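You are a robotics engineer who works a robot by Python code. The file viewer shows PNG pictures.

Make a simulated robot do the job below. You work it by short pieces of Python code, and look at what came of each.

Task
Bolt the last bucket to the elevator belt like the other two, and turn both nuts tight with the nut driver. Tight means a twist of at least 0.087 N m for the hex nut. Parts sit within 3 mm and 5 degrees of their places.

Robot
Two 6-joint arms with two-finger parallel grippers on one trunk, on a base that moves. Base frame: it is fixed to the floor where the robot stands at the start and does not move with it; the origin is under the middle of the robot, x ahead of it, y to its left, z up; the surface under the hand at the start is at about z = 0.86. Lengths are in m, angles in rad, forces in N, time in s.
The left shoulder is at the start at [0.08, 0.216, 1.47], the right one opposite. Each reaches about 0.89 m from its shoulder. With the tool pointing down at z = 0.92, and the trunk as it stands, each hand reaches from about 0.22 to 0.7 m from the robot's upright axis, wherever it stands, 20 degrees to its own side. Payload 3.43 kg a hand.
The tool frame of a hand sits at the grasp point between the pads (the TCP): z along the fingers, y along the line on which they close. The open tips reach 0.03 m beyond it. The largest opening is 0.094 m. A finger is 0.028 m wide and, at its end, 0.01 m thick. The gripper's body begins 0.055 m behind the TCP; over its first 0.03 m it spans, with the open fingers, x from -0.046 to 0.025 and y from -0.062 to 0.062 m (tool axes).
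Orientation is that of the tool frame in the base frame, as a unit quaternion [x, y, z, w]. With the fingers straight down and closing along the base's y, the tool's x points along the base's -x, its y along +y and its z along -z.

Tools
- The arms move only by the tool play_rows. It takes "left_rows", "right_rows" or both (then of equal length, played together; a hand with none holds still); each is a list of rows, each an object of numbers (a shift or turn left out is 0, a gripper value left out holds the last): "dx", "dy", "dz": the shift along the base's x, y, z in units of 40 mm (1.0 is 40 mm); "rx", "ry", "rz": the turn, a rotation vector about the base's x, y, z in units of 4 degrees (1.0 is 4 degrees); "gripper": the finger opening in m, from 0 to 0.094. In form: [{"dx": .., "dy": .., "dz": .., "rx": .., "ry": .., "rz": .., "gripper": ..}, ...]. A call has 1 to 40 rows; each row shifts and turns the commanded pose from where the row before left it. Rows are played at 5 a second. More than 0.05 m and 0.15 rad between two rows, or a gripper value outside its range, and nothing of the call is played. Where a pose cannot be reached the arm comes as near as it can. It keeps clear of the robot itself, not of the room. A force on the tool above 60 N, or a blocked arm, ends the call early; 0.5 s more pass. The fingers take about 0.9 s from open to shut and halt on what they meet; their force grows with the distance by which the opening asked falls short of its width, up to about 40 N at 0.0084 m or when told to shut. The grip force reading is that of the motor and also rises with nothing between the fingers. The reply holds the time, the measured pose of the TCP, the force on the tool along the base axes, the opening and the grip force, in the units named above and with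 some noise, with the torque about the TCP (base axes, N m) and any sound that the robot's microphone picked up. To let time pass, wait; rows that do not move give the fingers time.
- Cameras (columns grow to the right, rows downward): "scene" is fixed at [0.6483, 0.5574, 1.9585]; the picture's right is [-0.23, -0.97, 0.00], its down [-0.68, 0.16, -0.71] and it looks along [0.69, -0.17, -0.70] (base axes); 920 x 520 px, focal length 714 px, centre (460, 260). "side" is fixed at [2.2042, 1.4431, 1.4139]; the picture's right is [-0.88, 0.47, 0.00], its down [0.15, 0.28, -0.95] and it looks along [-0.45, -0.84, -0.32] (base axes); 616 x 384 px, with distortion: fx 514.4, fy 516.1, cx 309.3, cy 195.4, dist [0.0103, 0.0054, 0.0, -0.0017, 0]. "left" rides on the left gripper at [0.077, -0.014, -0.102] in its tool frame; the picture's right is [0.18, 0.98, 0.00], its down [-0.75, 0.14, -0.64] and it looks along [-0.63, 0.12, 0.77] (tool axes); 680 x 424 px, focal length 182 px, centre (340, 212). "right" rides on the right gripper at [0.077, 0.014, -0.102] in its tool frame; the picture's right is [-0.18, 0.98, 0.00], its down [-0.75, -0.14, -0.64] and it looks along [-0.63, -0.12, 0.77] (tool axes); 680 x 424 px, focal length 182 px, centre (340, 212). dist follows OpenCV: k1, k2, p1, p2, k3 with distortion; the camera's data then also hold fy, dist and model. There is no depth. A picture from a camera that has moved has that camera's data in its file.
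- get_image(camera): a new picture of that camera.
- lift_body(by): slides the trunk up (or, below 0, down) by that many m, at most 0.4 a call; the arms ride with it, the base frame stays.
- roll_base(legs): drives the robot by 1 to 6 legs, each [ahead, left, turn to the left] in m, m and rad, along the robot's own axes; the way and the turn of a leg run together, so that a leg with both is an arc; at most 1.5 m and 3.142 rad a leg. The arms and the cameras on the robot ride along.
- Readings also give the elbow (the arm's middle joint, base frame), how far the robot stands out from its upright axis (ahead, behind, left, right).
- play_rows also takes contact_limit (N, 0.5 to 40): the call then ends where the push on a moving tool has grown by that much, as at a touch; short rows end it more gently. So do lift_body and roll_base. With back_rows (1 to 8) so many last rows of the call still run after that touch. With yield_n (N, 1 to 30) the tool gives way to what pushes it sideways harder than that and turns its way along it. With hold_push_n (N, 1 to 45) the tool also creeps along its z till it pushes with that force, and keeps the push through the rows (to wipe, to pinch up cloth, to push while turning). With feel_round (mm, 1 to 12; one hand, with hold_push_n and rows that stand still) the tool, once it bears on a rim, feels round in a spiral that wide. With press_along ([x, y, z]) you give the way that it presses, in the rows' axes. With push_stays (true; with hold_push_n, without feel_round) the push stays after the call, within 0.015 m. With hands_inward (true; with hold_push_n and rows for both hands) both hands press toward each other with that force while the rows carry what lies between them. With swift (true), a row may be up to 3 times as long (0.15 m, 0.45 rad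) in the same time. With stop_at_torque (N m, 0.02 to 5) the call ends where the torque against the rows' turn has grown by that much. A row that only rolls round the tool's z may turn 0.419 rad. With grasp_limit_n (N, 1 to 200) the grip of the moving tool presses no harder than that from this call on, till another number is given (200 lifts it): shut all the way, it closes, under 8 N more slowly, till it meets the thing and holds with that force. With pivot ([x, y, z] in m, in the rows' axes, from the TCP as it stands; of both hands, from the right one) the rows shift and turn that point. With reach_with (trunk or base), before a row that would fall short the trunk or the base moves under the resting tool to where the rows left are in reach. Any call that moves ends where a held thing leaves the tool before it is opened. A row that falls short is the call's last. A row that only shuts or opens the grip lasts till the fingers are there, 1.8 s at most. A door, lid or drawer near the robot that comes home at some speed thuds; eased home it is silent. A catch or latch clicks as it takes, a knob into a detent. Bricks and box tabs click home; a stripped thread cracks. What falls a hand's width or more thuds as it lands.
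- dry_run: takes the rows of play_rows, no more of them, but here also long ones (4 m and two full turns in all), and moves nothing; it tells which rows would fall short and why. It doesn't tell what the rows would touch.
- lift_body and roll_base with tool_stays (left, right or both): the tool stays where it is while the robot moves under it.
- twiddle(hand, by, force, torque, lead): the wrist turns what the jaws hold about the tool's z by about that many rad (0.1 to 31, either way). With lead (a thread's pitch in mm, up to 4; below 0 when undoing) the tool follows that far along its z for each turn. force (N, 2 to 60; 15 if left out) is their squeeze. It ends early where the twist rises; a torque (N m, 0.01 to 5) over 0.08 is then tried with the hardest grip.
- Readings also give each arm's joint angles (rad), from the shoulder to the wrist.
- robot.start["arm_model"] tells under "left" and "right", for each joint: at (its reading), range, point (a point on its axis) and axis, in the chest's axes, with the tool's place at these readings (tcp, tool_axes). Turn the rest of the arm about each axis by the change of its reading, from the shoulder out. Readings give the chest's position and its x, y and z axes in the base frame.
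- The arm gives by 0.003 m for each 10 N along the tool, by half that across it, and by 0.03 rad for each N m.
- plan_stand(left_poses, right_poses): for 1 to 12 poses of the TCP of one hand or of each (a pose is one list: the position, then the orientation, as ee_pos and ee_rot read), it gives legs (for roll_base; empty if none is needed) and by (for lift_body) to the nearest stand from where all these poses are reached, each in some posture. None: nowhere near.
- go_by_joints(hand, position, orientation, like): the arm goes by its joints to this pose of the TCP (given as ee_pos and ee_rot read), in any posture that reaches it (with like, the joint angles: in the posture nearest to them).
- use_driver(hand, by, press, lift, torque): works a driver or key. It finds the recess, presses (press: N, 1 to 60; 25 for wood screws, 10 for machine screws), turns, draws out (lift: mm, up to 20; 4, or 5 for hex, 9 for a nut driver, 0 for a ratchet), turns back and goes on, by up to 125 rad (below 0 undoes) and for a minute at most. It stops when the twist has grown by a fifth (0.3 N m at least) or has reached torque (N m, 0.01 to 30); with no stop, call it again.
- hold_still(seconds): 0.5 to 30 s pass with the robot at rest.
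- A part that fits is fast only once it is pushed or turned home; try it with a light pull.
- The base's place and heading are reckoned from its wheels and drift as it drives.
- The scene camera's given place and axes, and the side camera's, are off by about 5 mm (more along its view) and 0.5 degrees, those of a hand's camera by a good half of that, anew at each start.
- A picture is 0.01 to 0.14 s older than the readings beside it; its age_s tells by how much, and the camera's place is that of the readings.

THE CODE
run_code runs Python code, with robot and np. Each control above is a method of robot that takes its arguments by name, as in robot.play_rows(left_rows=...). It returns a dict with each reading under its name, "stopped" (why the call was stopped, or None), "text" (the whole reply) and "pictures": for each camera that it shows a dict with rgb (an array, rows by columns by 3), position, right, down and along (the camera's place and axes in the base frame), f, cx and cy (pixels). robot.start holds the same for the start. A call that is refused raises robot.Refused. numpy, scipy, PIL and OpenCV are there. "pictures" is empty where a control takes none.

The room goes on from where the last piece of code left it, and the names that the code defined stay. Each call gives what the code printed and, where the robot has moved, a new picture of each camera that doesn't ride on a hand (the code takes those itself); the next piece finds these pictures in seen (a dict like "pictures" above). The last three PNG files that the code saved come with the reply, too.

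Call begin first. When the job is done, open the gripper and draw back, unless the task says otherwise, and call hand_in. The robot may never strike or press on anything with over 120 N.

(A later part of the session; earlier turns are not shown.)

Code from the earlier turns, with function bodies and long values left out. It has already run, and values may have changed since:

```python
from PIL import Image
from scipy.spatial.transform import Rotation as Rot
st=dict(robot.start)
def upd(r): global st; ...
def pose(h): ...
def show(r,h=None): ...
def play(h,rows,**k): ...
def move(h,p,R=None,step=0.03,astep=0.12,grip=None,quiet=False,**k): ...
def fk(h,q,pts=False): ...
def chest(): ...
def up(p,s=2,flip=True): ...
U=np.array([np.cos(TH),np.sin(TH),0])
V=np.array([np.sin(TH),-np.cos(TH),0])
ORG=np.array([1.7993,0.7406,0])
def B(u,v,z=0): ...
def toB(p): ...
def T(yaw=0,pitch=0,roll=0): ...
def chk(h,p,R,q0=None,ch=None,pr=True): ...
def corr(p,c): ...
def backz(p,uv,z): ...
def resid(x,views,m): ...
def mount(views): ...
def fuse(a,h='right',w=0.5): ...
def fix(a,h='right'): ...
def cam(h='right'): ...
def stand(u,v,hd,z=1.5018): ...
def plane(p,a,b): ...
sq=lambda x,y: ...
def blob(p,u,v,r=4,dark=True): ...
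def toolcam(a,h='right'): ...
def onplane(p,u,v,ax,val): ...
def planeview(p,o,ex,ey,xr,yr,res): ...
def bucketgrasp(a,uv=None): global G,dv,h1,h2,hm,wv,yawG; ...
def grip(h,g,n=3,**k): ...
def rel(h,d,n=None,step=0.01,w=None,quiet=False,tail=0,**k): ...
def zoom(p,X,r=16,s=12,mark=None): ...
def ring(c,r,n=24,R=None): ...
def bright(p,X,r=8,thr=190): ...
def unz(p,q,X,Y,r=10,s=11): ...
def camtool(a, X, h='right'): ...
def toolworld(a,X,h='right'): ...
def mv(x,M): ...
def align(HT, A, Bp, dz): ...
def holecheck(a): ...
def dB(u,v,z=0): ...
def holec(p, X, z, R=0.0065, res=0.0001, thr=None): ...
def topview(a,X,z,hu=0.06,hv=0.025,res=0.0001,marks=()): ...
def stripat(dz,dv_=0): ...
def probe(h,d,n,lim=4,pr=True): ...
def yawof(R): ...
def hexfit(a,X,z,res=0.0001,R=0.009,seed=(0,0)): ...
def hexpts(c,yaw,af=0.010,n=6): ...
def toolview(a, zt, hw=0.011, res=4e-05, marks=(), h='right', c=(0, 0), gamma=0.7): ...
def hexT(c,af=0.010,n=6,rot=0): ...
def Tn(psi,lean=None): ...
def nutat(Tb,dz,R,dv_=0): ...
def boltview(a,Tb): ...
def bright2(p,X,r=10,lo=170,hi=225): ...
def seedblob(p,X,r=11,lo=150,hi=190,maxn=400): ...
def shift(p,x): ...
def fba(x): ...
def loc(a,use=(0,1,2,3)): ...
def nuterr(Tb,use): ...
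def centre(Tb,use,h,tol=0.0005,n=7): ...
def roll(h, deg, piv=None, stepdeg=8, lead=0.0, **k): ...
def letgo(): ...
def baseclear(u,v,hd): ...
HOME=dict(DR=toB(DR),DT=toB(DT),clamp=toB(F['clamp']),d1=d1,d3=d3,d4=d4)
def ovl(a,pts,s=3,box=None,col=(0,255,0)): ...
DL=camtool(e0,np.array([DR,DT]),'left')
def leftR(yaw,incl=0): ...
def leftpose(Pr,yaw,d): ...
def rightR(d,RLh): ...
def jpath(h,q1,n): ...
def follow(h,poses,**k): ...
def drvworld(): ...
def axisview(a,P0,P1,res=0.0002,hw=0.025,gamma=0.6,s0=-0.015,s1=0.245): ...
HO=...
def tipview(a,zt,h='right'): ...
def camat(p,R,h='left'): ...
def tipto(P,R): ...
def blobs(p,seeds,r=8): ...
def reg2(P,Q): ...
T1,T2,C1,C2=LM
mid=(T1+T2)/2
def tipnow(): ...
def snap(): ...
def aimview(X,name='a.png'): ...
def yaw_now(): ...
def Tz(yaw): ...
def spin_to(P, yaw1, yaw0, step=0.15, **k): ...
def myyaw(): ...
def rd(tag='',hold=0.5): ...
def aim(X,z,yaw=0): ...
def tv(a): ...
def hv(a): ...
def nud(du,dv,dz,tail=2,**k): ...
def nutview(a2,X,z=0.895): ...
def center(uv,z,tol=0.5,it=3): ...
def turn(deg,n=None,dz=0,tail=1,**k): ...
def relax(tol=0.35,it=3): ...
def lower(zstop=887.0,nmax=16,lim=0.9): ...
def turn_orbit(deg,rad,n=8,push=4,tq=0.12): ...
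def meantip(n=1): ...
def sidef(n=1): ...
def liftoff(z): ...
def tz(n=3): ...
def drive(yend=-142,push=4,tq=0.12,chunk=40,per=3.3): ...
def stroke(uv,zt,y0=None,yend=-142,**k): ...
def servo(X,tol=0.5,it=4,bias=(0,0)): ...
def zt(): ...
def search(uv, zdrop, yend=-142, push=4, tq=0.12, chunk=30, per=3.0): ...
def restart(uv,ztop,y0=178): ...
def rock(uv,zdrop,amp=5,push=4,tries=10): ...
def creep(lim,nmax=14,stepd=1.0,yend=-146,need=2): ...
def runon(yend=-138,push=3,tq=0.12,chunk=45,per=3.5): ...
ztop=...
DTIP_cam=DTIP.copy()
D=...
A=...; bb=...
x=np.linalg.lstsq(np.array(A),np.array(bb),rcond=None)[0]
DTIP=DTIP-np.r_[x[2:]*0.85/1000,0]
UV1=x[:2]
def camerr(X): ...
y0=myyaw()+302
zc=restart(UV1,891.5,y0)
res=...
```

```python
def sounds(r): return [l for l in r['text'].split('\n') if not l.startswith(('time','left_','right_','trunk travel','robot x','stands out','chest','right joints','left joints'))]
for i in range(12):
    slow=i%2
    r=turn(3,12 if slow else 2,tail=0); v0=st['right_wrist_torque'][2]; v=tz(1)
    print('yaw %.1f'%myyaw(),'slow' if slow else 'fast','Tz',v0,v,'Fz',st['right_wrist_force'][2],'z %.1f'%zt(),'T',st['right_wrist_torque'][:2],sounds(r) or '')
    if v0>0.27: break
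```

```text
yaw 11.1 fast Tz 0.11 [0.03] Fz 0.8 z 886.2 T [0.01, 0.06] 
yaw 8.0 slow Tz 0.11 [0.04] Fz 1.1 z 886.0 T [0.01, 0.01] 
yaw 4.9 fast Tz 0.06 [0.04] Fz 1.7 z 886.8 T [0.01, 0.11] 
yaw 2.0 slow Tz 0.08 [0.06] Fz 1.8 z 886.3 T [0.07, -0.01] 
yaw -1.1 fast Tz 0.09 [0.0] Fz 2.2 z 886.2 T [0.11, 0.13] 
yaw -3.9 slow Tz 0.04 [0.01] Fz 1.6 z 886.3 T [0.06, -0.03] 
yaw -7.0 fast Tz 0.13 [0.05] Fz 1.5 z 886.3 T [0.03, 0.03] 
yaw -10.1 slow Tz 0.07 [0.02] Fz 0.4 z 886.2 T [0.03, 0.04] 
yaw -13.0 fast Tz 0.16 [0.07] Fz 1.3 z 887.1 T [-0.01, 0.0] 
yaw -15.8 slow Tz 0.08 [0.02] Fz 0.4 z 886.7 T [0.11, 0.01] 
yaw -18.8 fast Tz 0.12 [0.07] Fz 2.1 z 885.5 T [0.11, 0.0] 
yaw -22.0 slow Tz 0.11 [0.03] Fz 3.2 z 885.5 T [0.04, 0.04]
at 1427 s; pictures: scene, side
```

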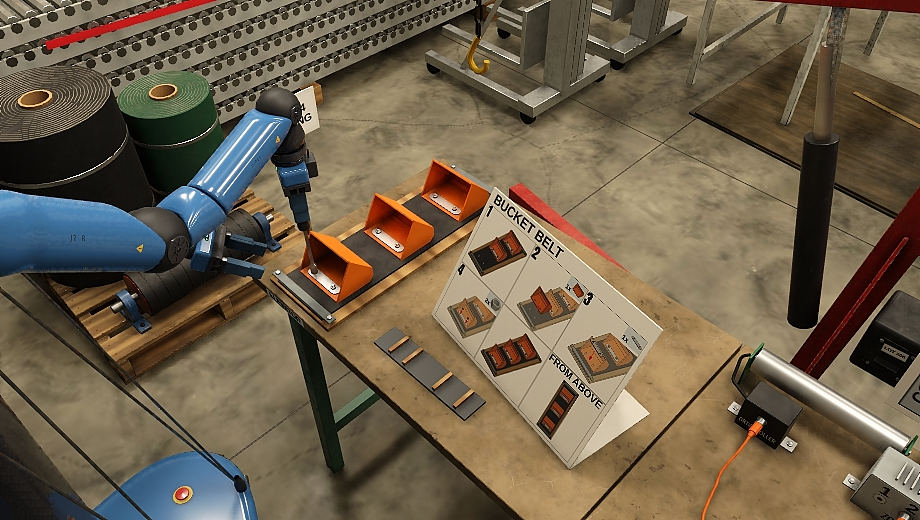

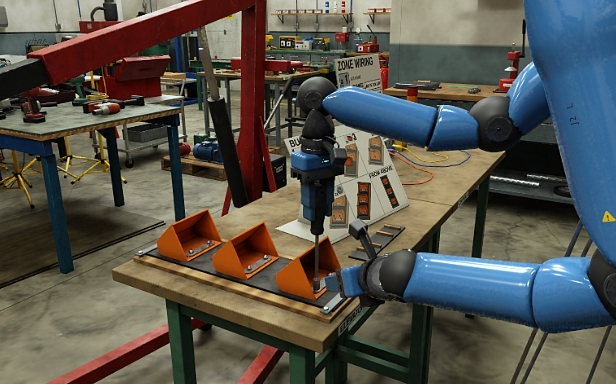

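```python
vs=[]
for i in range(24):
    slow=(i%4==3)
    r=turn(4,14 if slow else 3,tail=0); v0=st['right_wrist_torque'][2]; v=tz(1)
    print('yaw %.1f'%myyaw(),'slow' if slow else 'fast','Tz',v0,v,'Fz',st['right_wrist_force'][2],'z %.1f'%zt(),'T',st['right_wrist_torque'][:2],sounds(r) or '')
    if not slow: vs.append(v0)
    if (len(vs)>2 and np.mean(vs[-3:])>0.265) or sounds(r): break
    lat=np.cross([0,0,1.],st['right_wrist_torque'])/0.192; s=np.array([lat@U,lat@V])
    if np.linalg.norm(s)>0.7: nud(*np.clip(s*0.6,-1.5,1.5),0,tail=0)
```

```text
yaw -25.8 fast Tz 0.19 [0.12] Fz -0.3 z 885.5 T [0.02, 0.01] 
yaw -29.8 fast Tz 0.22 [0.09] Fz 3.0 z 886.0 T [0.04, 0.07] 
yaw -33.9 fast Tz 0.15 [0.09] Fz 1.5 z 885.6 T [0.01, 0.04] 
yaw -37.8 slow Tz 0.17 [0.14] Fz 2.7 z 886.4 T [-0.04, 0.08] 
yaw -42.2 fast Tz 0.26 [0.09] Fz 0.8 z 886.6 T [0.17, 0.07] 
yaw -45.7 fast Tz 0.21 [0.17] Fz -0.1 z 887.5 T [0.01, 0.0] 
yaw -50.0 fast Tz 0.21 [0.06] Fz 1.1 z 886.0 T [0.02, -0.08] 
yaw -54.0 slow Tz 0.13 [0.06] Fz 2.1 z 886.0 T [0.05, 0.01] 
yaw -57.6 fast Tz 0.28 [0.17] Fz 0.6 z 886.0 T [-0.12, -0.01] 
yaw -61.7 fast Tz 0.28 [0.1] Fz 3.2 z 886.6 T [-0.01, 0.07] 
yaw -65.8 fast Tz 0.29 [0.08] Fz 2.9 z 886.6 T [-0.03, 0.03]
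at 1446 s; pictures: scene, side
```

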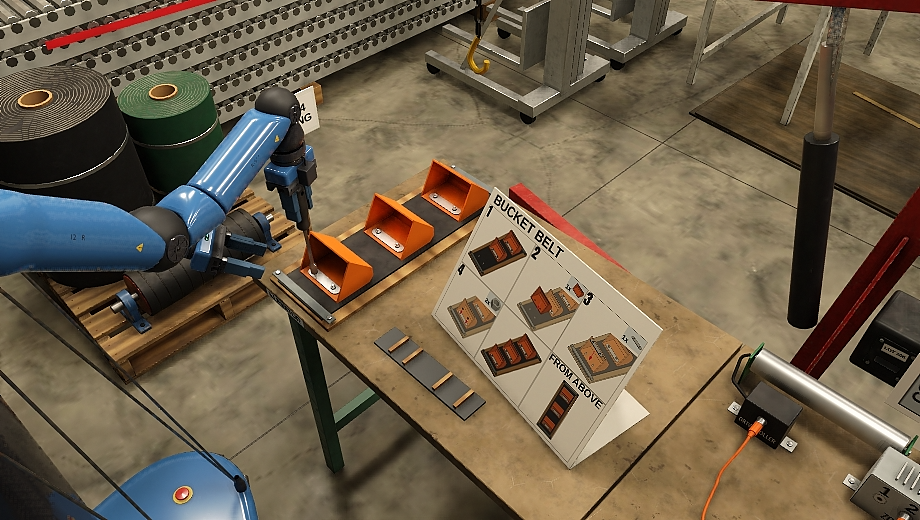

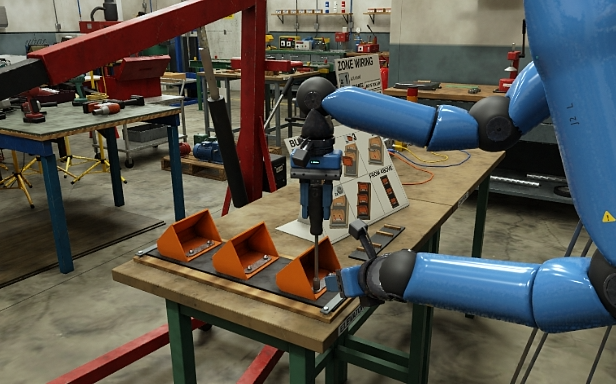

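```python
for i in range(3):
    slow=(i==2)
    r=turn(4,14 if slow else 3,tail=0); v0=st['right_wrist_torque'][2]; v=tz(1)
    print('yaw %.1f'%myyaw(),'slow' if slow else 'fast','Tz',v0,v,sounds(r) or '')
turn(-1.5,1); liftoff(901); aim(T1,0.903,myyaw())
# right nut: last driven at yaw -30.6
aim(T2,0.903,-28.5)
UV2=np.array([-147.6,74.5])
nud(0,0,-3); print(center(UV2,898,0.7,2)); zc=lower(nmax=18); rd('touch',0)
res='drop' if zc[2]<888.5 else rock(UV2,888.5,amp=2.5,tries=10); print(res)
```

```text
yaw -69.6 fast Tz 0.22 [0.11] 
yaw -73.8 fast Tz 0.35 [0.15] 
yaw -77.8 slow Tz 0.28 [0.17] 
[-148.3177   76.0319  897.9071]
touch tip [-147.1   76.8  891.7] yaw -29 lean [-0.1  0. ] Fz 3.3 Flat [0.  0.7] Tlat [-0.06 -0.1 ] Tz 0.01 op 0.0317
0 tip [-146.9   74.8  890.8] yaw -29 lean [0.3 0.4] Fz 3.3 Flat [-0.4  0.6] Tlat [-0.03  0.65] Tz 0.01 op 0.0317
1 tip [-148.2   75.3  888.4] yaw -29 lean [0.2 0.3] Fz -0.9 Flat [-0.3  0.4] Tlat [0.02 0.26] Tz 0.00 op 0.0317
drop
at 1480 s; pictures: scene, side
```

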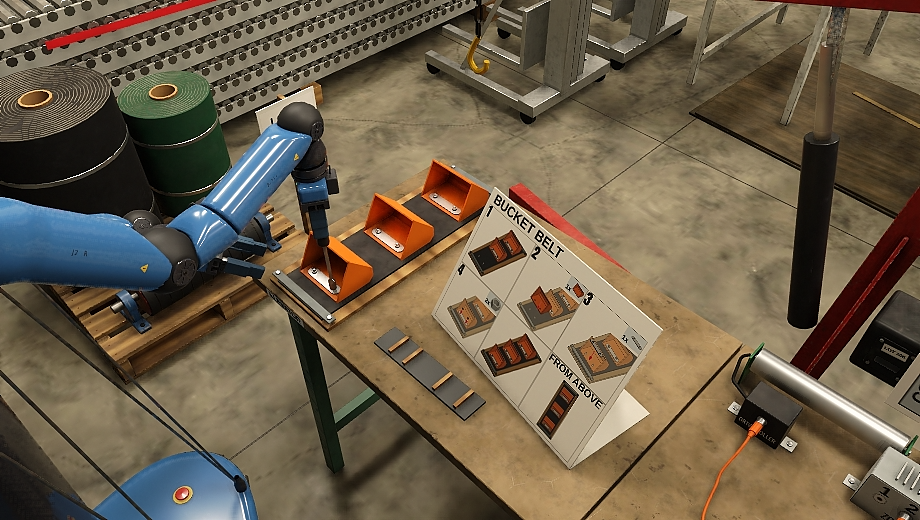

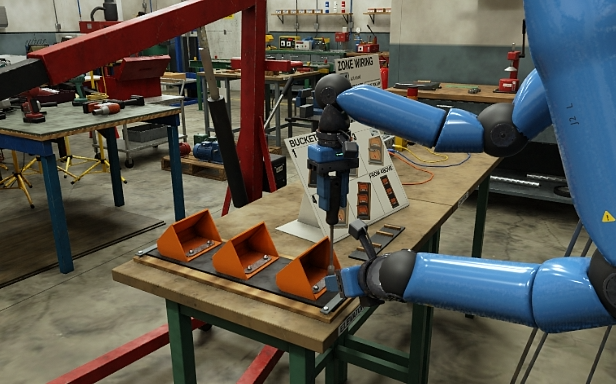

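```python
rd()
for i in range(4):
    r=turn(2,6,tail=0); v0=st['right_wrist_torque'][2]; v=tz(1)
    print('yaw %.1f'%myyaw(),'Tz',v0,v,'z %.1f'%zt(),sounds(r) or '')
    if v0>0.24: break
```

```text
tip [-149.1   74.6  887.6] yaw -29 lean [-0.2  0.1] Fz 3.3 Flat [-1.3  1.2] Tlat [-0.63  1.02] Tz 0.04 op 0.0317
yaw -30.3 Tz 0.18 [0.07] z 886.3 
yaw -32.2 Tz 0.3 [0.12] z 886.0
at 1484 s; pictures: scene, side
```

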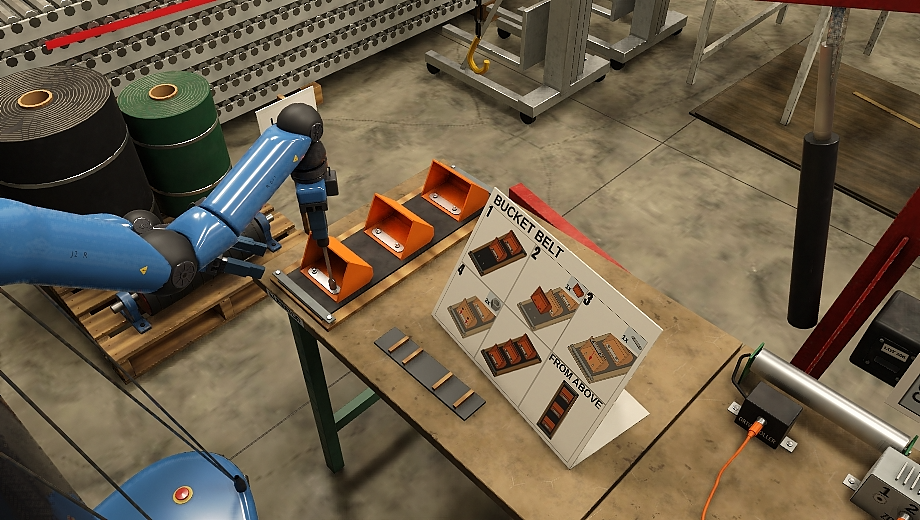

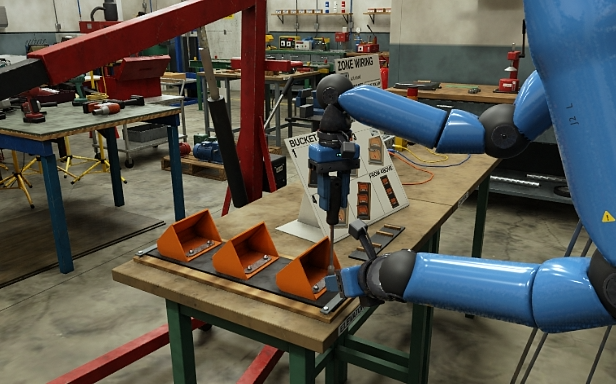

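```python
turn(-1.2,1); liftoff(902); aim(T2,0.905,0); 
R3=T(0,3)
r=move('right',tipto(B(-0.13,0.045,0.925),R3),R3,step=0.008,astep=0.02,contact_limit=6)
a=cam('right'); b=cam('left')
Image.fromarray(np.hstack([zoom(a,mid,48,7),zoom(b,mid,48,7)])).save('a.png')
for k,v in HO.items():
    print(k, [ (x.as_quat().round(3) if isinstance(x,Rot) else x) for x in v] if isinstance(v,tuple) else v)
print(DL)
for k,v in HOME.items():
    if k not in('d1','d3','d4'): print(k,[ (x.as_quat().round(3) if isinstance(x,Rot) else x) for x in v] if isinstance(v,tuple) else v)
```

```text
t 1495.8 stopped None
  right [1.7052 0.6479 1.1168] [ 0.488  0.873 -0.013  0.026] F [0.0, 0.7, -0.9] T [0.02, 0.01, 0.02] op 0.0317 gf 40.1 q [-0.665, 0.524, 0.0, 1.532, -0.019, -2.0, 0.311]
  >> right joints allow a turn about the tool's z of: [2.618, -3.316]
rel [array([-0.0202, -0.0039,  0.0467]), array([-0.069,  0.609,  0.093,  0.785])]
right [array([-0.258 ,  0.0513,  1.1039]), array([-0.486,  0.846, -0.217,  0.006])]
left [array([-0.2384,  0.0656,  1.059 ]), array([-0.171,  0.728, -0.408, -0.524])]
ql [-0.122, 0.017, 0.0, 1.489, 1.468, -0.761, 1.171]
qr [-0.419, 0.288, 0.0, 1.799, -0.03, -1.651, -1.998]
[[ 0.0866  0.0001 -0.0007]
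 [-0.1374  0.0015  0.0553]]
DR [-0.233   0.5055  0.877 ]
DT [-0.461  0.47   0.869]
clamp [-0.1869  0.5445  0.8807]
grasp [array([-0.3164,  0.4922,  0.8946]), array([ 0.976,  0.193, -0.103,  0.022])]
at 1496 s; pictures: scene, side, a.png
```

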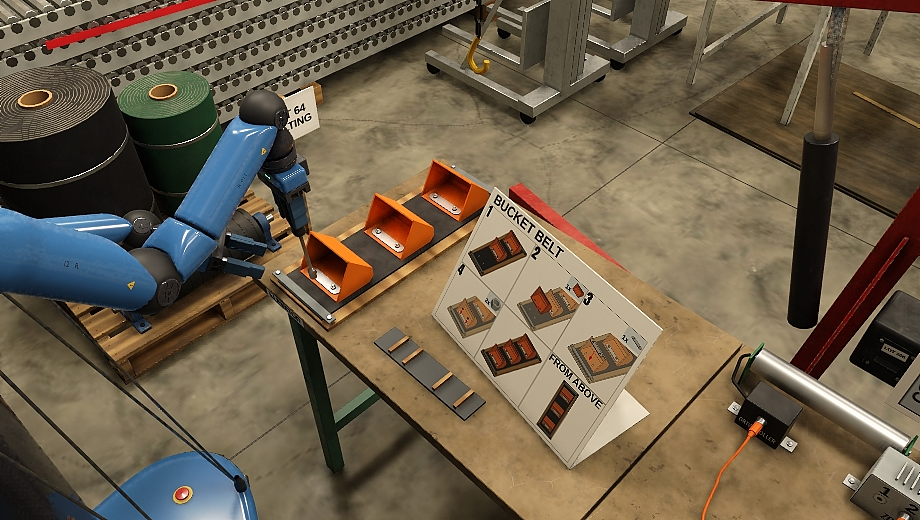

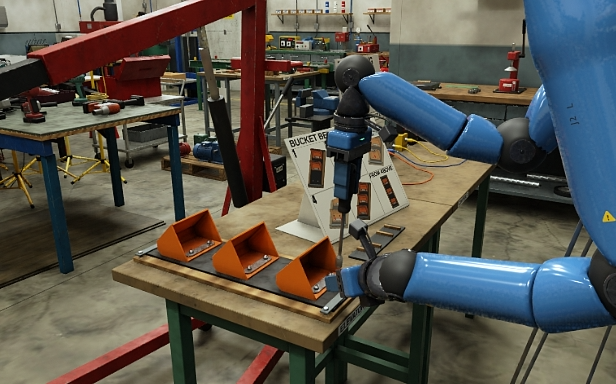

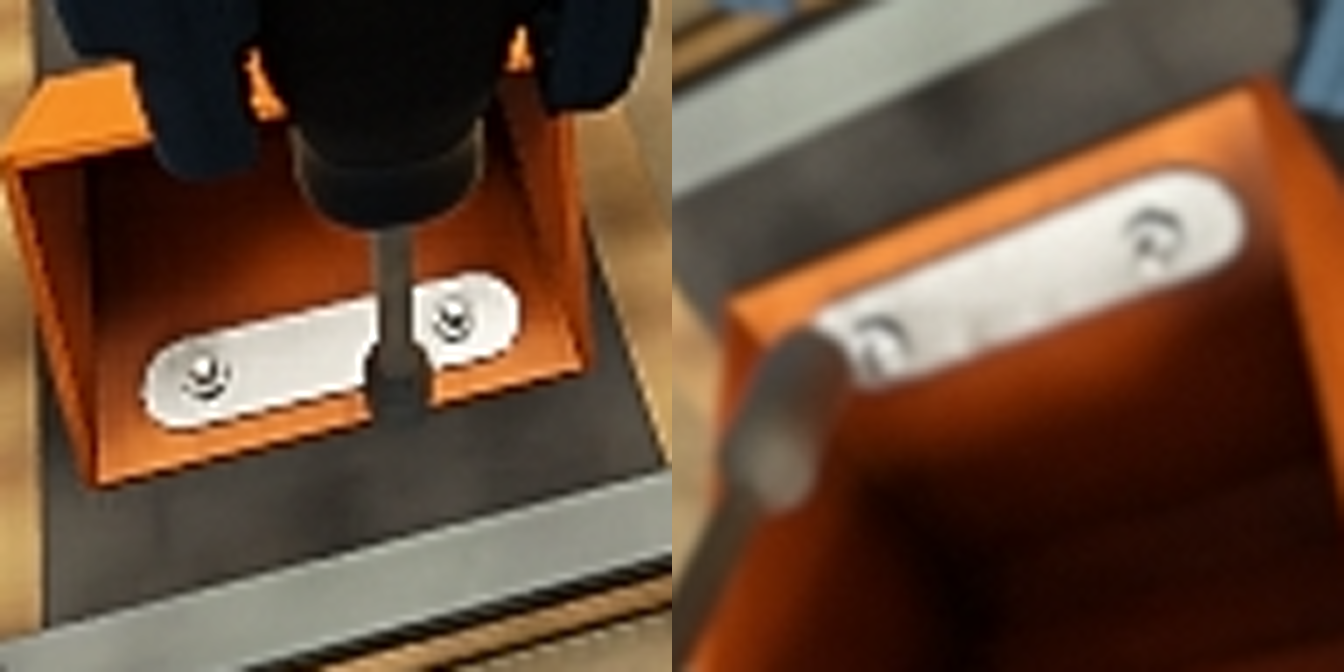

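```python
RH=HO['right'][1]; PH=B(*HO['right'][0]); print('tip at HO',toB(PH+RH.apply(DTIP)),'axis',toB(ORG+RH.apply([0,0,1.]))) 
q1,e,m,c=chk('right',PH,RH,HO['qr'])
# waypoints: tip position, orientation
d=RH.apply([0,0,1.]); 
Rm=RH*Rot.from_euler('z',125,degrees=True)
WP=[(B(-0.16,0.035,0.935),T(0,10)),(B(-0.24,0.05,0.94),T(-5,22)),]
q=None
for tp_,R in WP:
    q,e,m,c=chk('right',tipto(tp_,R),R,q)
qa=q1.copy(); qa[6]=q[6]
cp,cR=chest()
for t in np.linspace(0,1,6):
    p,R=fk('right',q+(q1-q)*t); p=cR.apply(p)+cp; R=cR*R; print(toB(p),'tip',toB(p+R.apply(DTIP)),'cam',toB(p+R.apply([0.085,0,-0.11])))
print('left now',toB(pose('left')[0]),st['left_joint angles'])
```

```text
tip at HO [-0.2541  0.131   0.929 ] axis [-0.001   0.424  -0.9057]
[-0.258   0.0513  1.1039] [-0.422   0.2897  0.      1.7949 -0.0332 -1.6483 -1.9965] err 0.0000 margin 0.36 {'upper': 0.535, 'fore': 0.358, 'hand': 0.227, 'cam': 0.259, 'tip': 0.16}
[-0.1598 -0.0029  1.1235] [-0.6421  0.3695  0.      1.7968 -0.0556 -1.999   0.2683] err 0.0000 margin 0.01 {'upper': 0.53, 'fore': 0.408, 'hand': 0.305, 'cam': 0.422, 'tip': 0.258}
[-0.2331 -0.0259  1.1165] [-0.5202  0.1547  0.      2.0436 -0.1001 -1.8254  0.2176] err 0.0000 margin 0.18 {'upper': 0.57, 'fore': 0.43, 'hand': 0.302, 'cam': 0.42, 'tip': 0.238}
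[-0.2331 -0.0259  1.1165] tip [-0.24  0.05  0.94] cam [-0.2227 -0.1455  1.1866]
[-0.2369 -0.0099  1.1135] tip [-0.2406  0.0677  0.9377] cam [-0.2631 -0.1261  1.1852]
[-0.2413  0.0058  1.1108] tip [-0.242   0.0845  0.9354] cam [-0.2989 -0.0935  1.1892]
[-0.2463  0.0213  1.1082] tip [-0.2446  0.1005  0.9331] cam [-0.3243 -0.0511  1.1977]
[-0.2519  0.0364  1.106 ] tip [-0.2486  0.1159  0.9309] cam [-0.336  -0.0043  1.2089]
[-0.258   0.0513  1.1039] tip [-0.2541  0.131   0.929 ] cam [-0.3329  0.041   1.2206]
left now [-0.0307 -0.0326  0.9615] [0.065, -0.536, 0.0, 1.857, 0.864, -0.394, 2.161]
at 1496 s; pictures: none, as the robot has not moved
```

```python
R=T(0,8); r=move('right',tipto(B(-0.13,0.035,0.93),R),R,step=0.015,astep=0.04,quiet=True)
for tp_,R in WP: r=move('right',tipto(tp_,R),R,step=0.015,astep=0.05,quiet=True)
show(r,'right'); print(toB(tipnow()))
r=follow('right',jpath('right',q1,12)[:-1]+[(PH,RH)])
print(toB(tipnow()))
# left plan
pl,RL=HO['rel']; p,R=pose('right'); PL=p+R.apply(pl); RLw=R*RL
ql,e,m,c=chk('left',PL,RLw,HO['ql'])
Ppre=PL-RLw.apply([0,0,0.08]); qpre,e,m,c=chk('left',Ppre,RLw,ql)
qv,e,m,c=chk('left',B(-0.03,-0.04,1.05),T(-60,70,180))
for qa,qb in ((np.array(st['left_joint angles']),qv),(qv,qpre)):
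  for t in np.linspace(0,1,5):
    p,R=fk('left',qa+(qb-qa)*t); p=cR.apply(p)+cp; R=cR*R; print(toB(p),'tips',toB(p+R.apply([0,0.035,0.03])),toB(p+R.apply([0,-0.035,0.03])),'cam',toB(p+R.apply([0.085,0,-0.11])))
```

```text
t 1499.4 stopped None
  right [1.5892 0.6389 1.1175] [ 0.518  0.835 -0.1    0.16 ] F [-0.1, 0.0, -1.1] T [0.03, 0.01, -0.03] op 0.0317 gf 40.0 q [-0.524, 0.162, 0.0, 2.04, -0.105, -1.833, 0.222]
[-0.2396  0.0516  0.9407]
t 1506.9 stopped None
  right [1.6053 0.5632 1.1032] [-0.487  0.847 -0.213  0.008] F [-0.4, 0.5, -1.2] T [0.0, 0.02, 0.0] op 0.0317 gf 40.0 q [-0.419, 0.29, 0.0, 1.799, -0.026, -1.658, -2.002]
  >> right joints allow a turn about the tool's z of: [4.887, -0.873]
[-0.2534  0.1277  0.9277]
[-0.2384  0.0633  1.0583] [-0.1272  0.0132  0.      1.4986  1.4511 -0.7551  1.1935] err 0.0000 margin 1.07 {'upper': 0.623, 'fore': 0.338, 'hand': 0.199, 'cam': 0.311, 'tip': 0.139}
[-0.1636  0.0367  1.0682] [ 0.053  -0.1374  0.      1.6877  1.4309 -0.9386  1.2131] err 0.0000 margin 0.88 {'upper': 0.671, 'fore': 0.412, 'hand': 0.265, 'cam': 0.374, 'tip': 0.196}
[-0.03 -0.04  1.05] [ 0.4585 -0.4669  0.      2.0253  1.1975 -1.181   1.7067] err 0.0000 margin 0.54 {'upper': 0.757, 'fore': 0.56, 'hand': 0.402, 'cam': 0.482, 'tip': 0.318}
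[-0.0302 -0.0346  0.9612] tips [-0.0741 -0.0332  0.9473] [-0.017   0.0072  0.9469] cam [ 0.0034 -0.0809  1.0879]
[-0.0329 -0.0318  0.9751] tips [-0.077  -0.0347  0.9621] [-0.0236  0.0106  0.9596] cam [ 0.007  -0.0717  1.1022]
[-0.0346 -0.0313  0.9956] tips [-0.0786 -0.0387  0.9838] [-0.0303  0.0119  0.9802] cam [ 0.0129 -0.0677  1.1211]
[-0.0343 -0.0336  1.0215] tips [-0.0775 -0.0455  1.0108] [-0.0354  0.0104  1.0078] cam [ 0.0216 -0.0692  1.1437]
[-0.0309 -0.0395  1.051 ] tips [-0.0728 -0.0557  1.0407] [-0.0378  0.0049  1.0408] cam [ 0.0334 -0.0767  1.1685]
[-0.0309 -0.0395  1.051 ] tips [-0.0728 -0.0557  1.0407] [-0.0378  0.0049  1.0408] cam [ 0.0334 -0.0767  1.1685]
[-0.0572 -0.016   1.0525] tips [-0.0977 -0.0342  1.0401] [-0.0678  0.0286  1.0478] cam [ 0.0106 -0.0621  1.1648]
[-0.0883  0.0052  1.0561] tips [-0.1275 -0.0144  1.0416] [-0.1022  0.0491  1.0568] cam [-0.0163 -0.0488  1.162 ]
[-0.1242  0.0232  1.0617] tips [-0.1622  0.0029  1.0454] [-0.1409  0.0658  1.0676] cam [-0.0473 -0.0376  1.1603]
[-0.1645  0.0372  1.0693] tips [-0.2015  0.0166  1.0512] [-0.1835  0.0779  1.0798] cam [-0.0825 -0.0291  1.1598]
at 1507 s; pictures: scene, side
```

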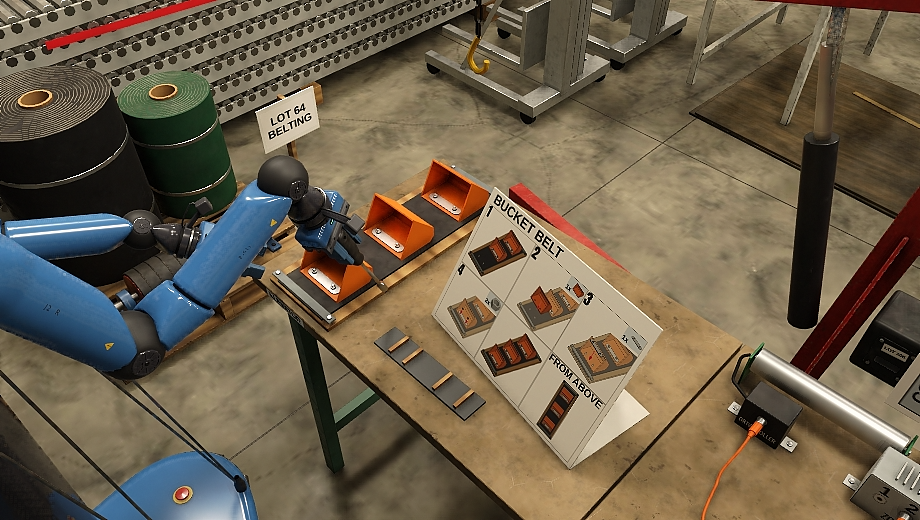

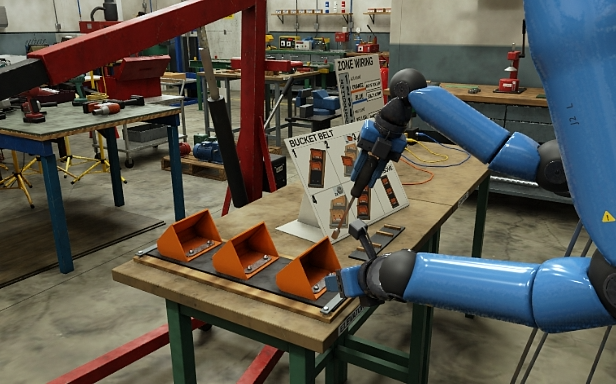

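```python
Pv=B(-0.04,-0.025,1.05); Rv=T(-55,70,180); qv,e,m,c=chk('left',Pv,Rv)
r=move('left',Pv,Rv,step=0.015,astep=0.05)
r=follow('left',jpath('left',qpre,10)[:-1]+[(Ppre,RLw)])
r=move('left',Ppre,RLw,quiet=True)
a=cam('right'); b=cam('left')
p,R=pose('right'); DREAR=np.array([0.0007,0,0.1922-0.231]); 
ax=np.array([p+R.apply(DREAR+(DTIP-DREAR)*s) for s in np.linspace(0,1,24)])
Image.fromarray(ovl(b,ax,2)).save('a.png'); Image.fromarray(np.ascontiguousarray(up(a,2))).save('b.png')
```

```text
[-0.04  -0.025  1.05 ] [ 0.3565 -0.4679  0.      2.0259  1.1626 -1.0058  1.7874] err 0.0000 margin 0.54 {'upper': 0.765, 'fore': 0.546, 'hand': 0.386, 'cam': 0.466, 'tip': 0.302}
t 1509.3 stopped None
  left [1.7522 0.7445 1.0337] [-0.478  0.676 -0.322 -0.459] F [-0.2, 0.1, 0.1] T [0.0, 0.01, 0.02] op 0.0546 gf 0.1 q [0.319, -0.497, 0.0, 2.007, 1.131, -0.901, 1.81]
  >> left hand out of reach, approached as far as the arm can: row 7 (row 7: the arm would meet the robot's body; short by 0.006 m and 0.017 rad) | left joints allow a turn about the tool's z of: [4.712, -1.047]
t 1511.9 stopped None
  left [1.6788 0.6253 1.0691] [-0.175  0.728 -0.405 -0.525] F [0.2, 0.1, 0.0] T [0.02, 0.02, -0.03] op 0.0546 gf 0.0 q [0.054, -0.141, 0.0, 1.691, 1.436, -0.939, 1.21]
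  >> left joints allow a turn about the tool's z of: [4.189, -1.745]
at 1512 s; pictures: scene, side, a.png, b.png
```

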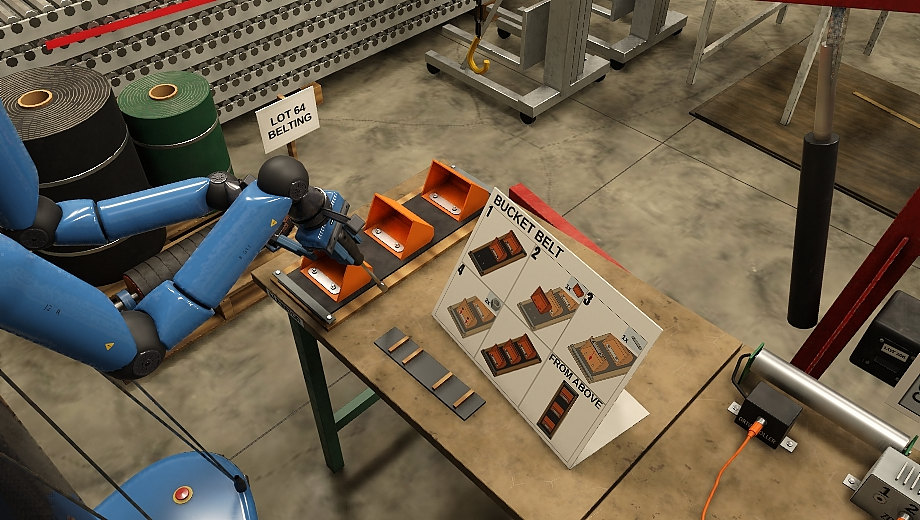

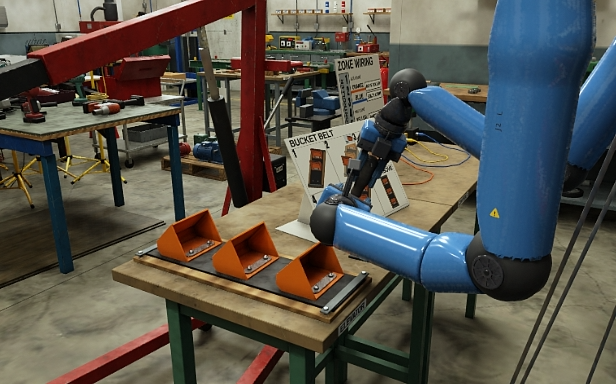

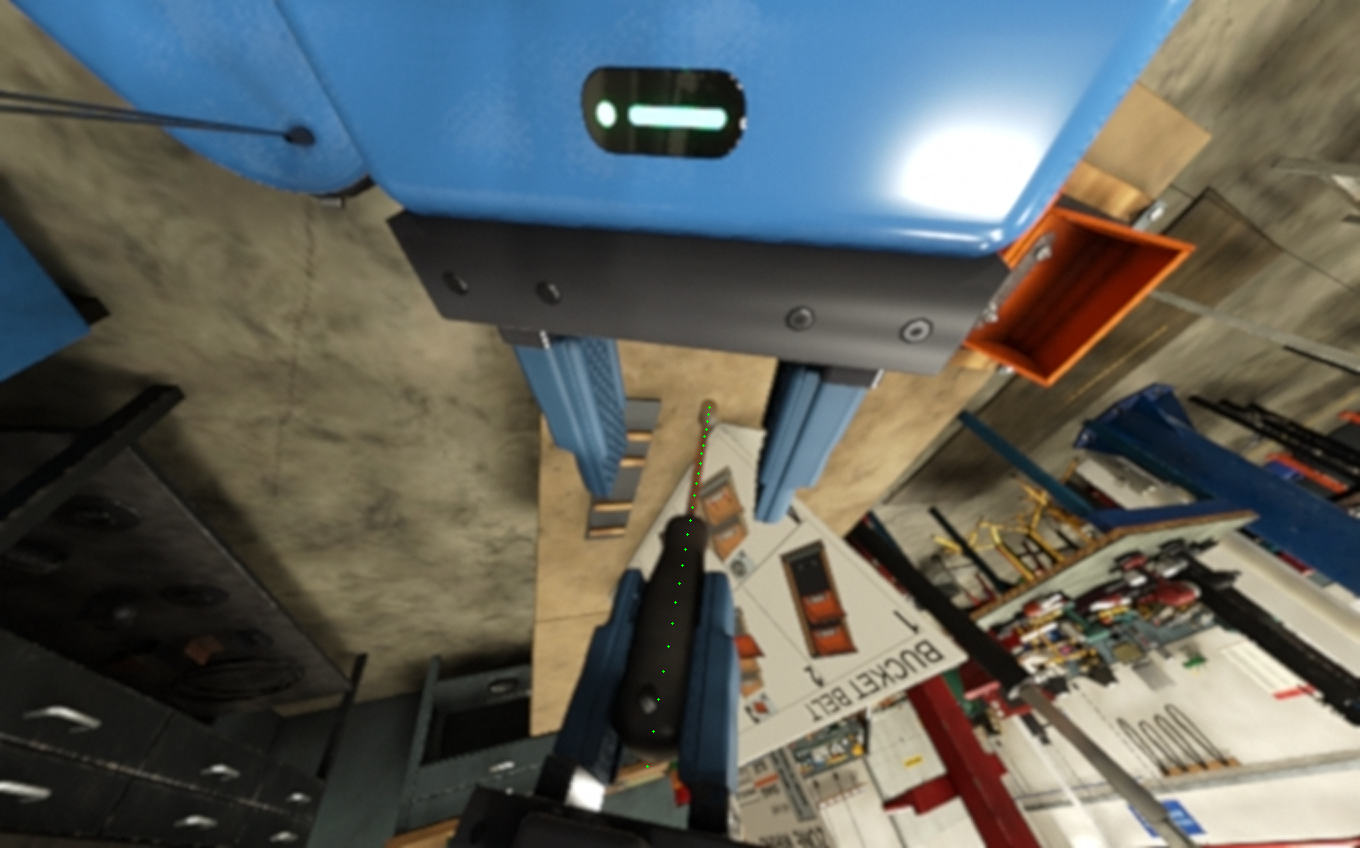

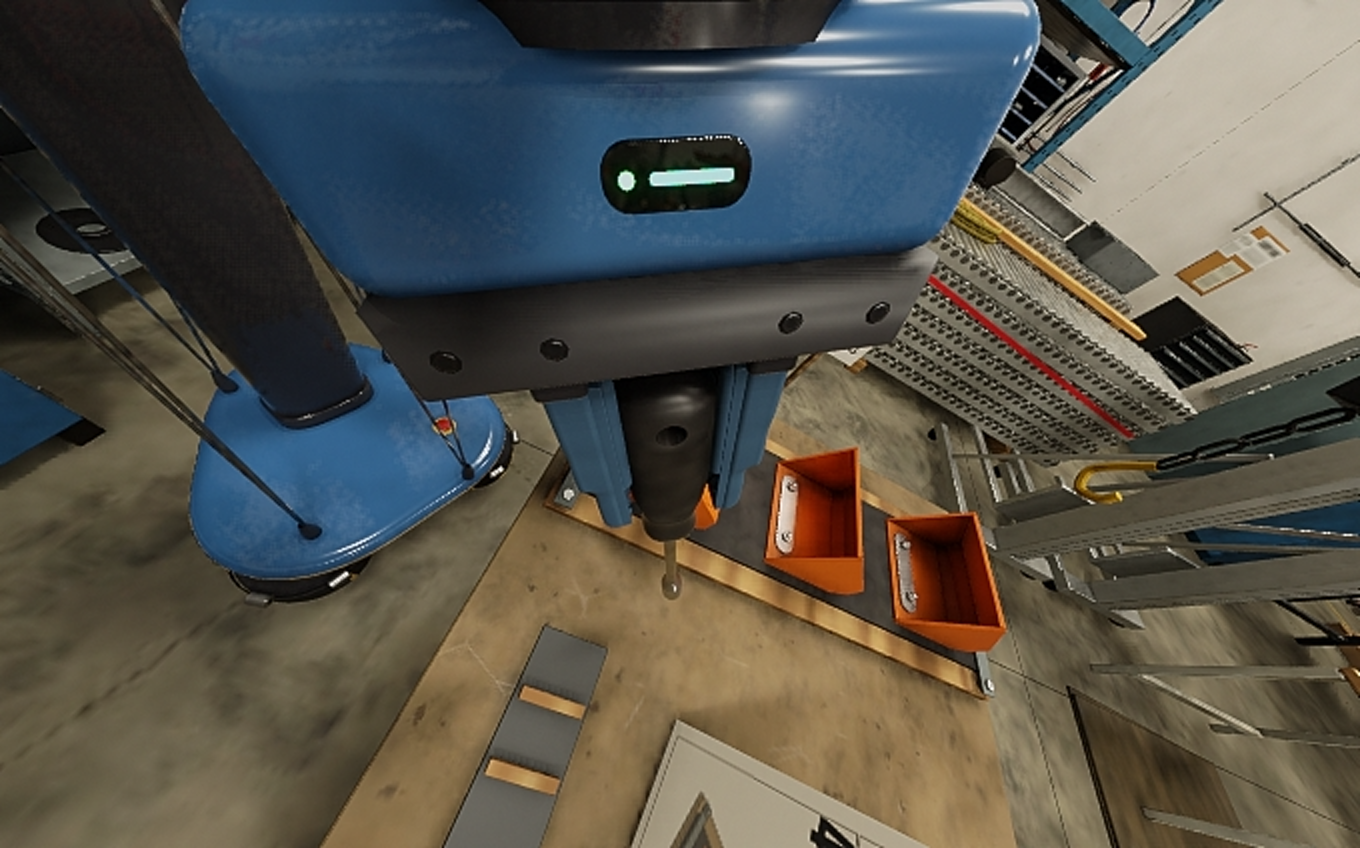

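```python
def drv_in_left(PLx=None,RLx=None):
    p,R=pose('right'); 
    if PLx is None: PLx,RLx=pose('left')
    return RLx.inv().apply(np.array([p+R.apply(DREAR),p+R.apply(DTIP)])-PLx)
D2=drv_in_left(PL,RLw); print(D2,DL)
s=0.090/0.231; off=(D2[0]+(D2[1]-D2[0])*s)-(DL[0]+(DL[1]-DL[0])*s); print('offset at neck',off)
PL2=PL+RLw.apply(off*[0.5,1,1])
r=move('left',PL2-RLw.apply([0,0,0.035]),RLw,step=0.01,contact_limit=5)
r=move('left',PL2,RLw,step=0.005,contact_limit=4)
print(drv_in_left())
a=cam('right'); b=cam('left')
p,R=pose('right'); ax=np.array([p+R.apply(DREAR+(DTIP-DREAR)*s) for s in np.linspace(0,1,24)])
Image.fromarray(np.hstack([ovl(b,ax,3,(240,150,440,424)),np.ascontiguousarray(up(a,3))[450:1272,720:1320]])).save('a.png')
```

```text
[[ 0.0879 -0.0014 -0.0005]
 [-0.1371  0.0005  0.0521]] [[ 0.0866  0.0001 -0.0007]
 [-0.1374  0.0015  0.0553]]
offset at neck [ 0.001  -0.0013 -0.0011]
t 1514.7 stopped None
  left [1.6526 0.5905 1.063 ] [-0.173  0.729 -0.407 -0.522] F [0.7, -0.1, 0.1] T [0.01, 0.02, 0.02] op 0.0546 gf 0.0 q [-0.051, -0.063, 0.0, 1.597, 1.436, -0.831, 1.208]
  >> left joints allow a turn about the tool's z of: [4.189, -1.745]
t 1516.6 stopped None
  left [1.6314 0.5591 1.0591] [-0.178  0.729 -0.402 -0.524] F [0.0, -0.2, 0.3] T [0.01, 0.03, 0.0] op 0.0546 gf 0.2 q [-0.124, 0.017, 0.0, 1.499, 1.443, -0.757, 1.21]
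  >> left joints allow a turn about the tool's z of: [4.189, -1.745]
[[ 0.0883  0.0027 -0.0014]
 [-0.1365  0.0025  0.0517]]
at 1517 s; pictures: scene, side, a.png
```

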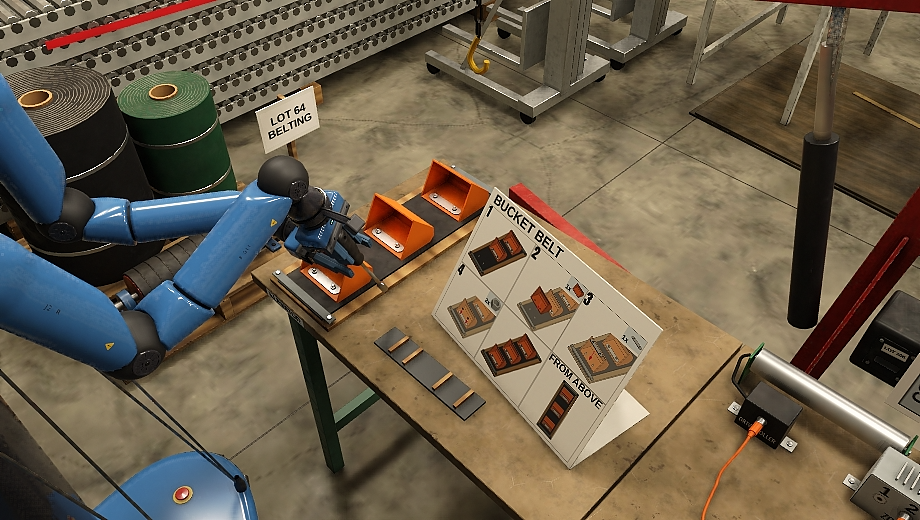

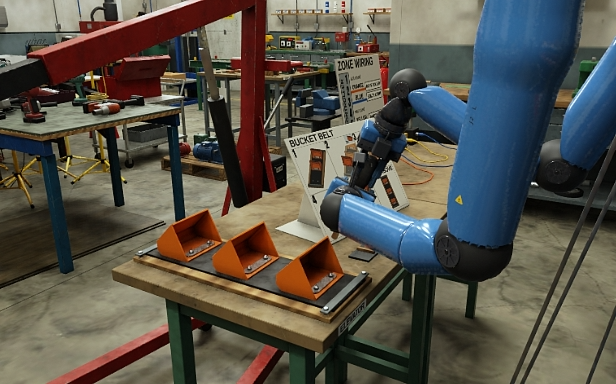

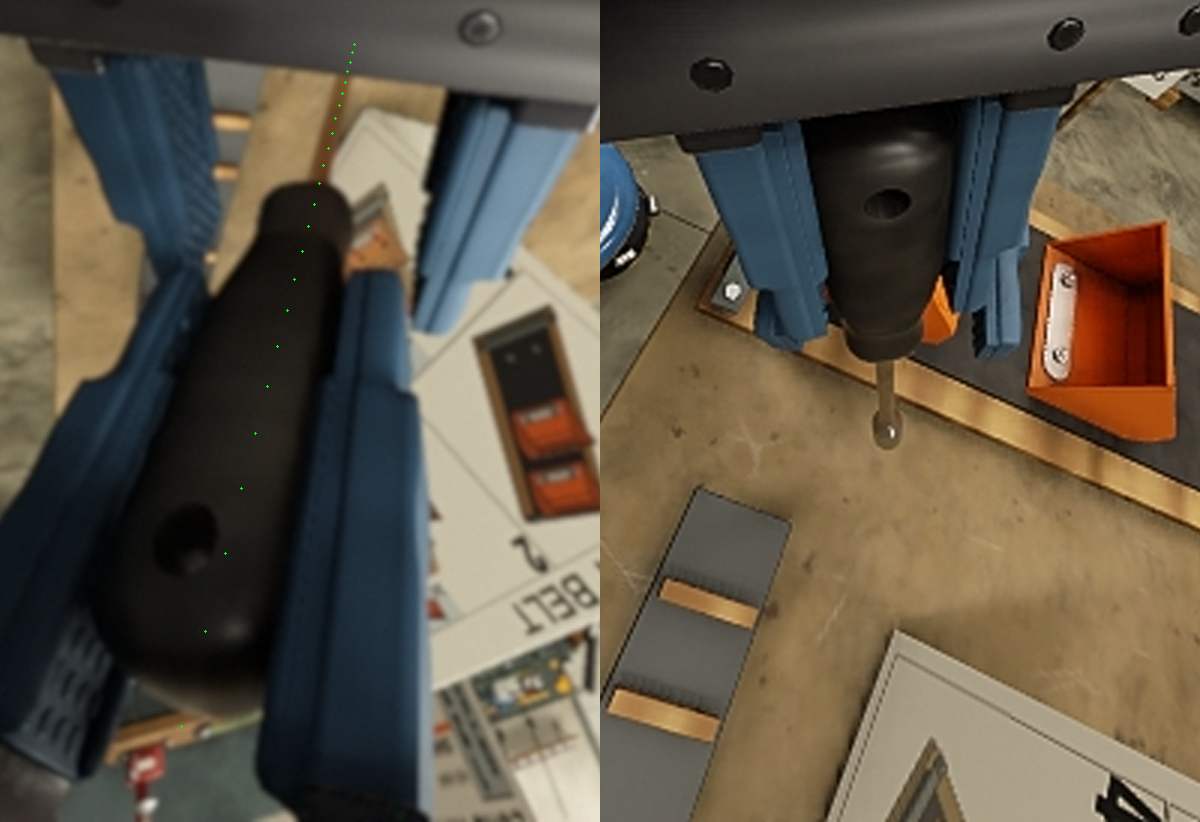

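```python
def both():
    r=upd(robot.hold_still(seconds=0.5))
    for h in ('left','right'):
        R=pose(h)[1]; print(h,'F tool',np.round(R.inv().apply(st[h+'_wrist_force']),1),'T',st[h+'_wrist_torque'],'op',st[h+'_opening'],'gf',st[h+'_gripper_force'])
rel('left',pose('left')[1].apply([0,0.0022,0]),n=1,tail=2,quiet=True); print(drv_in_left())
for g in (0.04,0.034,0.030):
    play('left',[{'gripper':g}]+[{}]*3); both()
```

```text
[[ 0.0881  0.0007 -0.0023]
 [-0.1368  0.0003  0.0507]]
left F tool [-0.7  0.1 -0.5] T [-0.05, 0.0, -0.01] op 0.0397 gf 0.0
right F tool [ 0.5 -0.   0.2] T [0.03, 0.07, 0.0] op 0.0317 gf 39.8
left F tool [-0.3 -0.1 -1. ] T [-0.04, -0.02, -0.03] op 0.0336 gf 0.0
right F tool [-0.4 -0.6  1.6] T [-0.01, 0.08, -0.02] op 0.0317 gf 40.2
left F tool [ 0.3 -0.1 -0.8] T [0.0, 0.0, 0.01] op 0.0296 gf 0.1
right F tool [0.1 0.3 1.3] T [0.02, 0.01, -0.01] op 0.0317 gf 40.1
at 1522 s; pictures: scene, side
```

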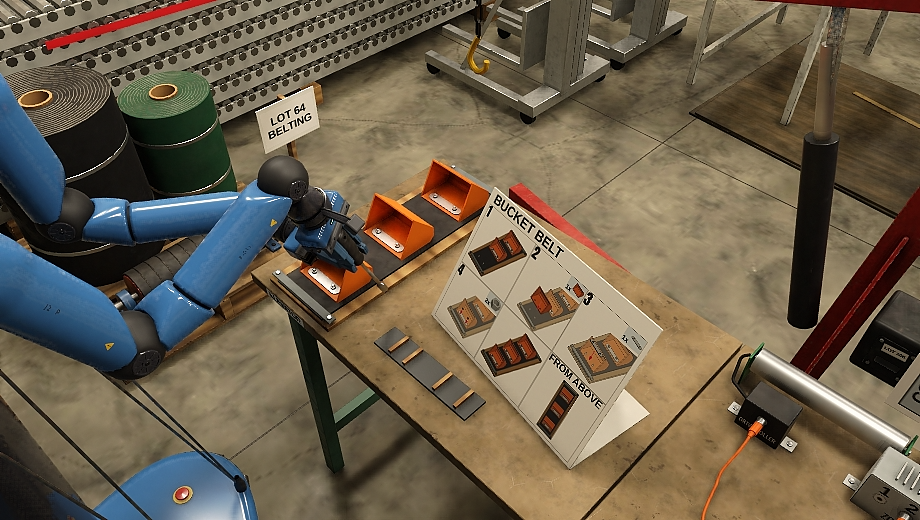

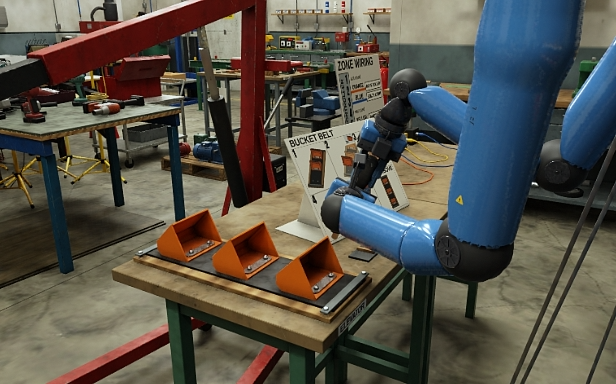

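```python
play('left',[{'gripper':0.025}]+[{}]*3,grasp_limit_n=200); both()
play('left',[{'gripper':0.0}]+[{}]*4); both()
a=cam('right'); b=cam('left'); DLnew=drv_in_left(); print(DLnew)
p,R=pose('right'); ax=np.array([p+R.apply(DREAR+(DTIP-DREAR)*s) for s in np.linspace(0,1,24)])
Image.fromarray(np.hstack([ovl(b,ax,3,(240,150,440,424)),np.ascontiguousarray(up(a,3))[450:1272,720:1320]])).save('a.png')
```

```text
left F tool [0.9 0.8 0.3] T [0.0, 0.01, 0.02] op 0.0275 gf 10.8
right F tool [-0.6  0.2  0.7] T [0.04, -0.03, -0.04] op 0.0317 gf 40.2
left F tool [ 0.1  0.3 -0.4] T [-0.05, 0.01, 0.02] op 0.0268 gf 37.8
right F tool [ 0.7 -1.5  0.6] T [0.04, -0.05, -0.05] op 0.0317 gf 39.8
[[ 0.0879  0.0006 -0.0025]
 [-0.1372  0.0006  0.0497]]
at 1526 s; pictures: scene, side, a.png
```

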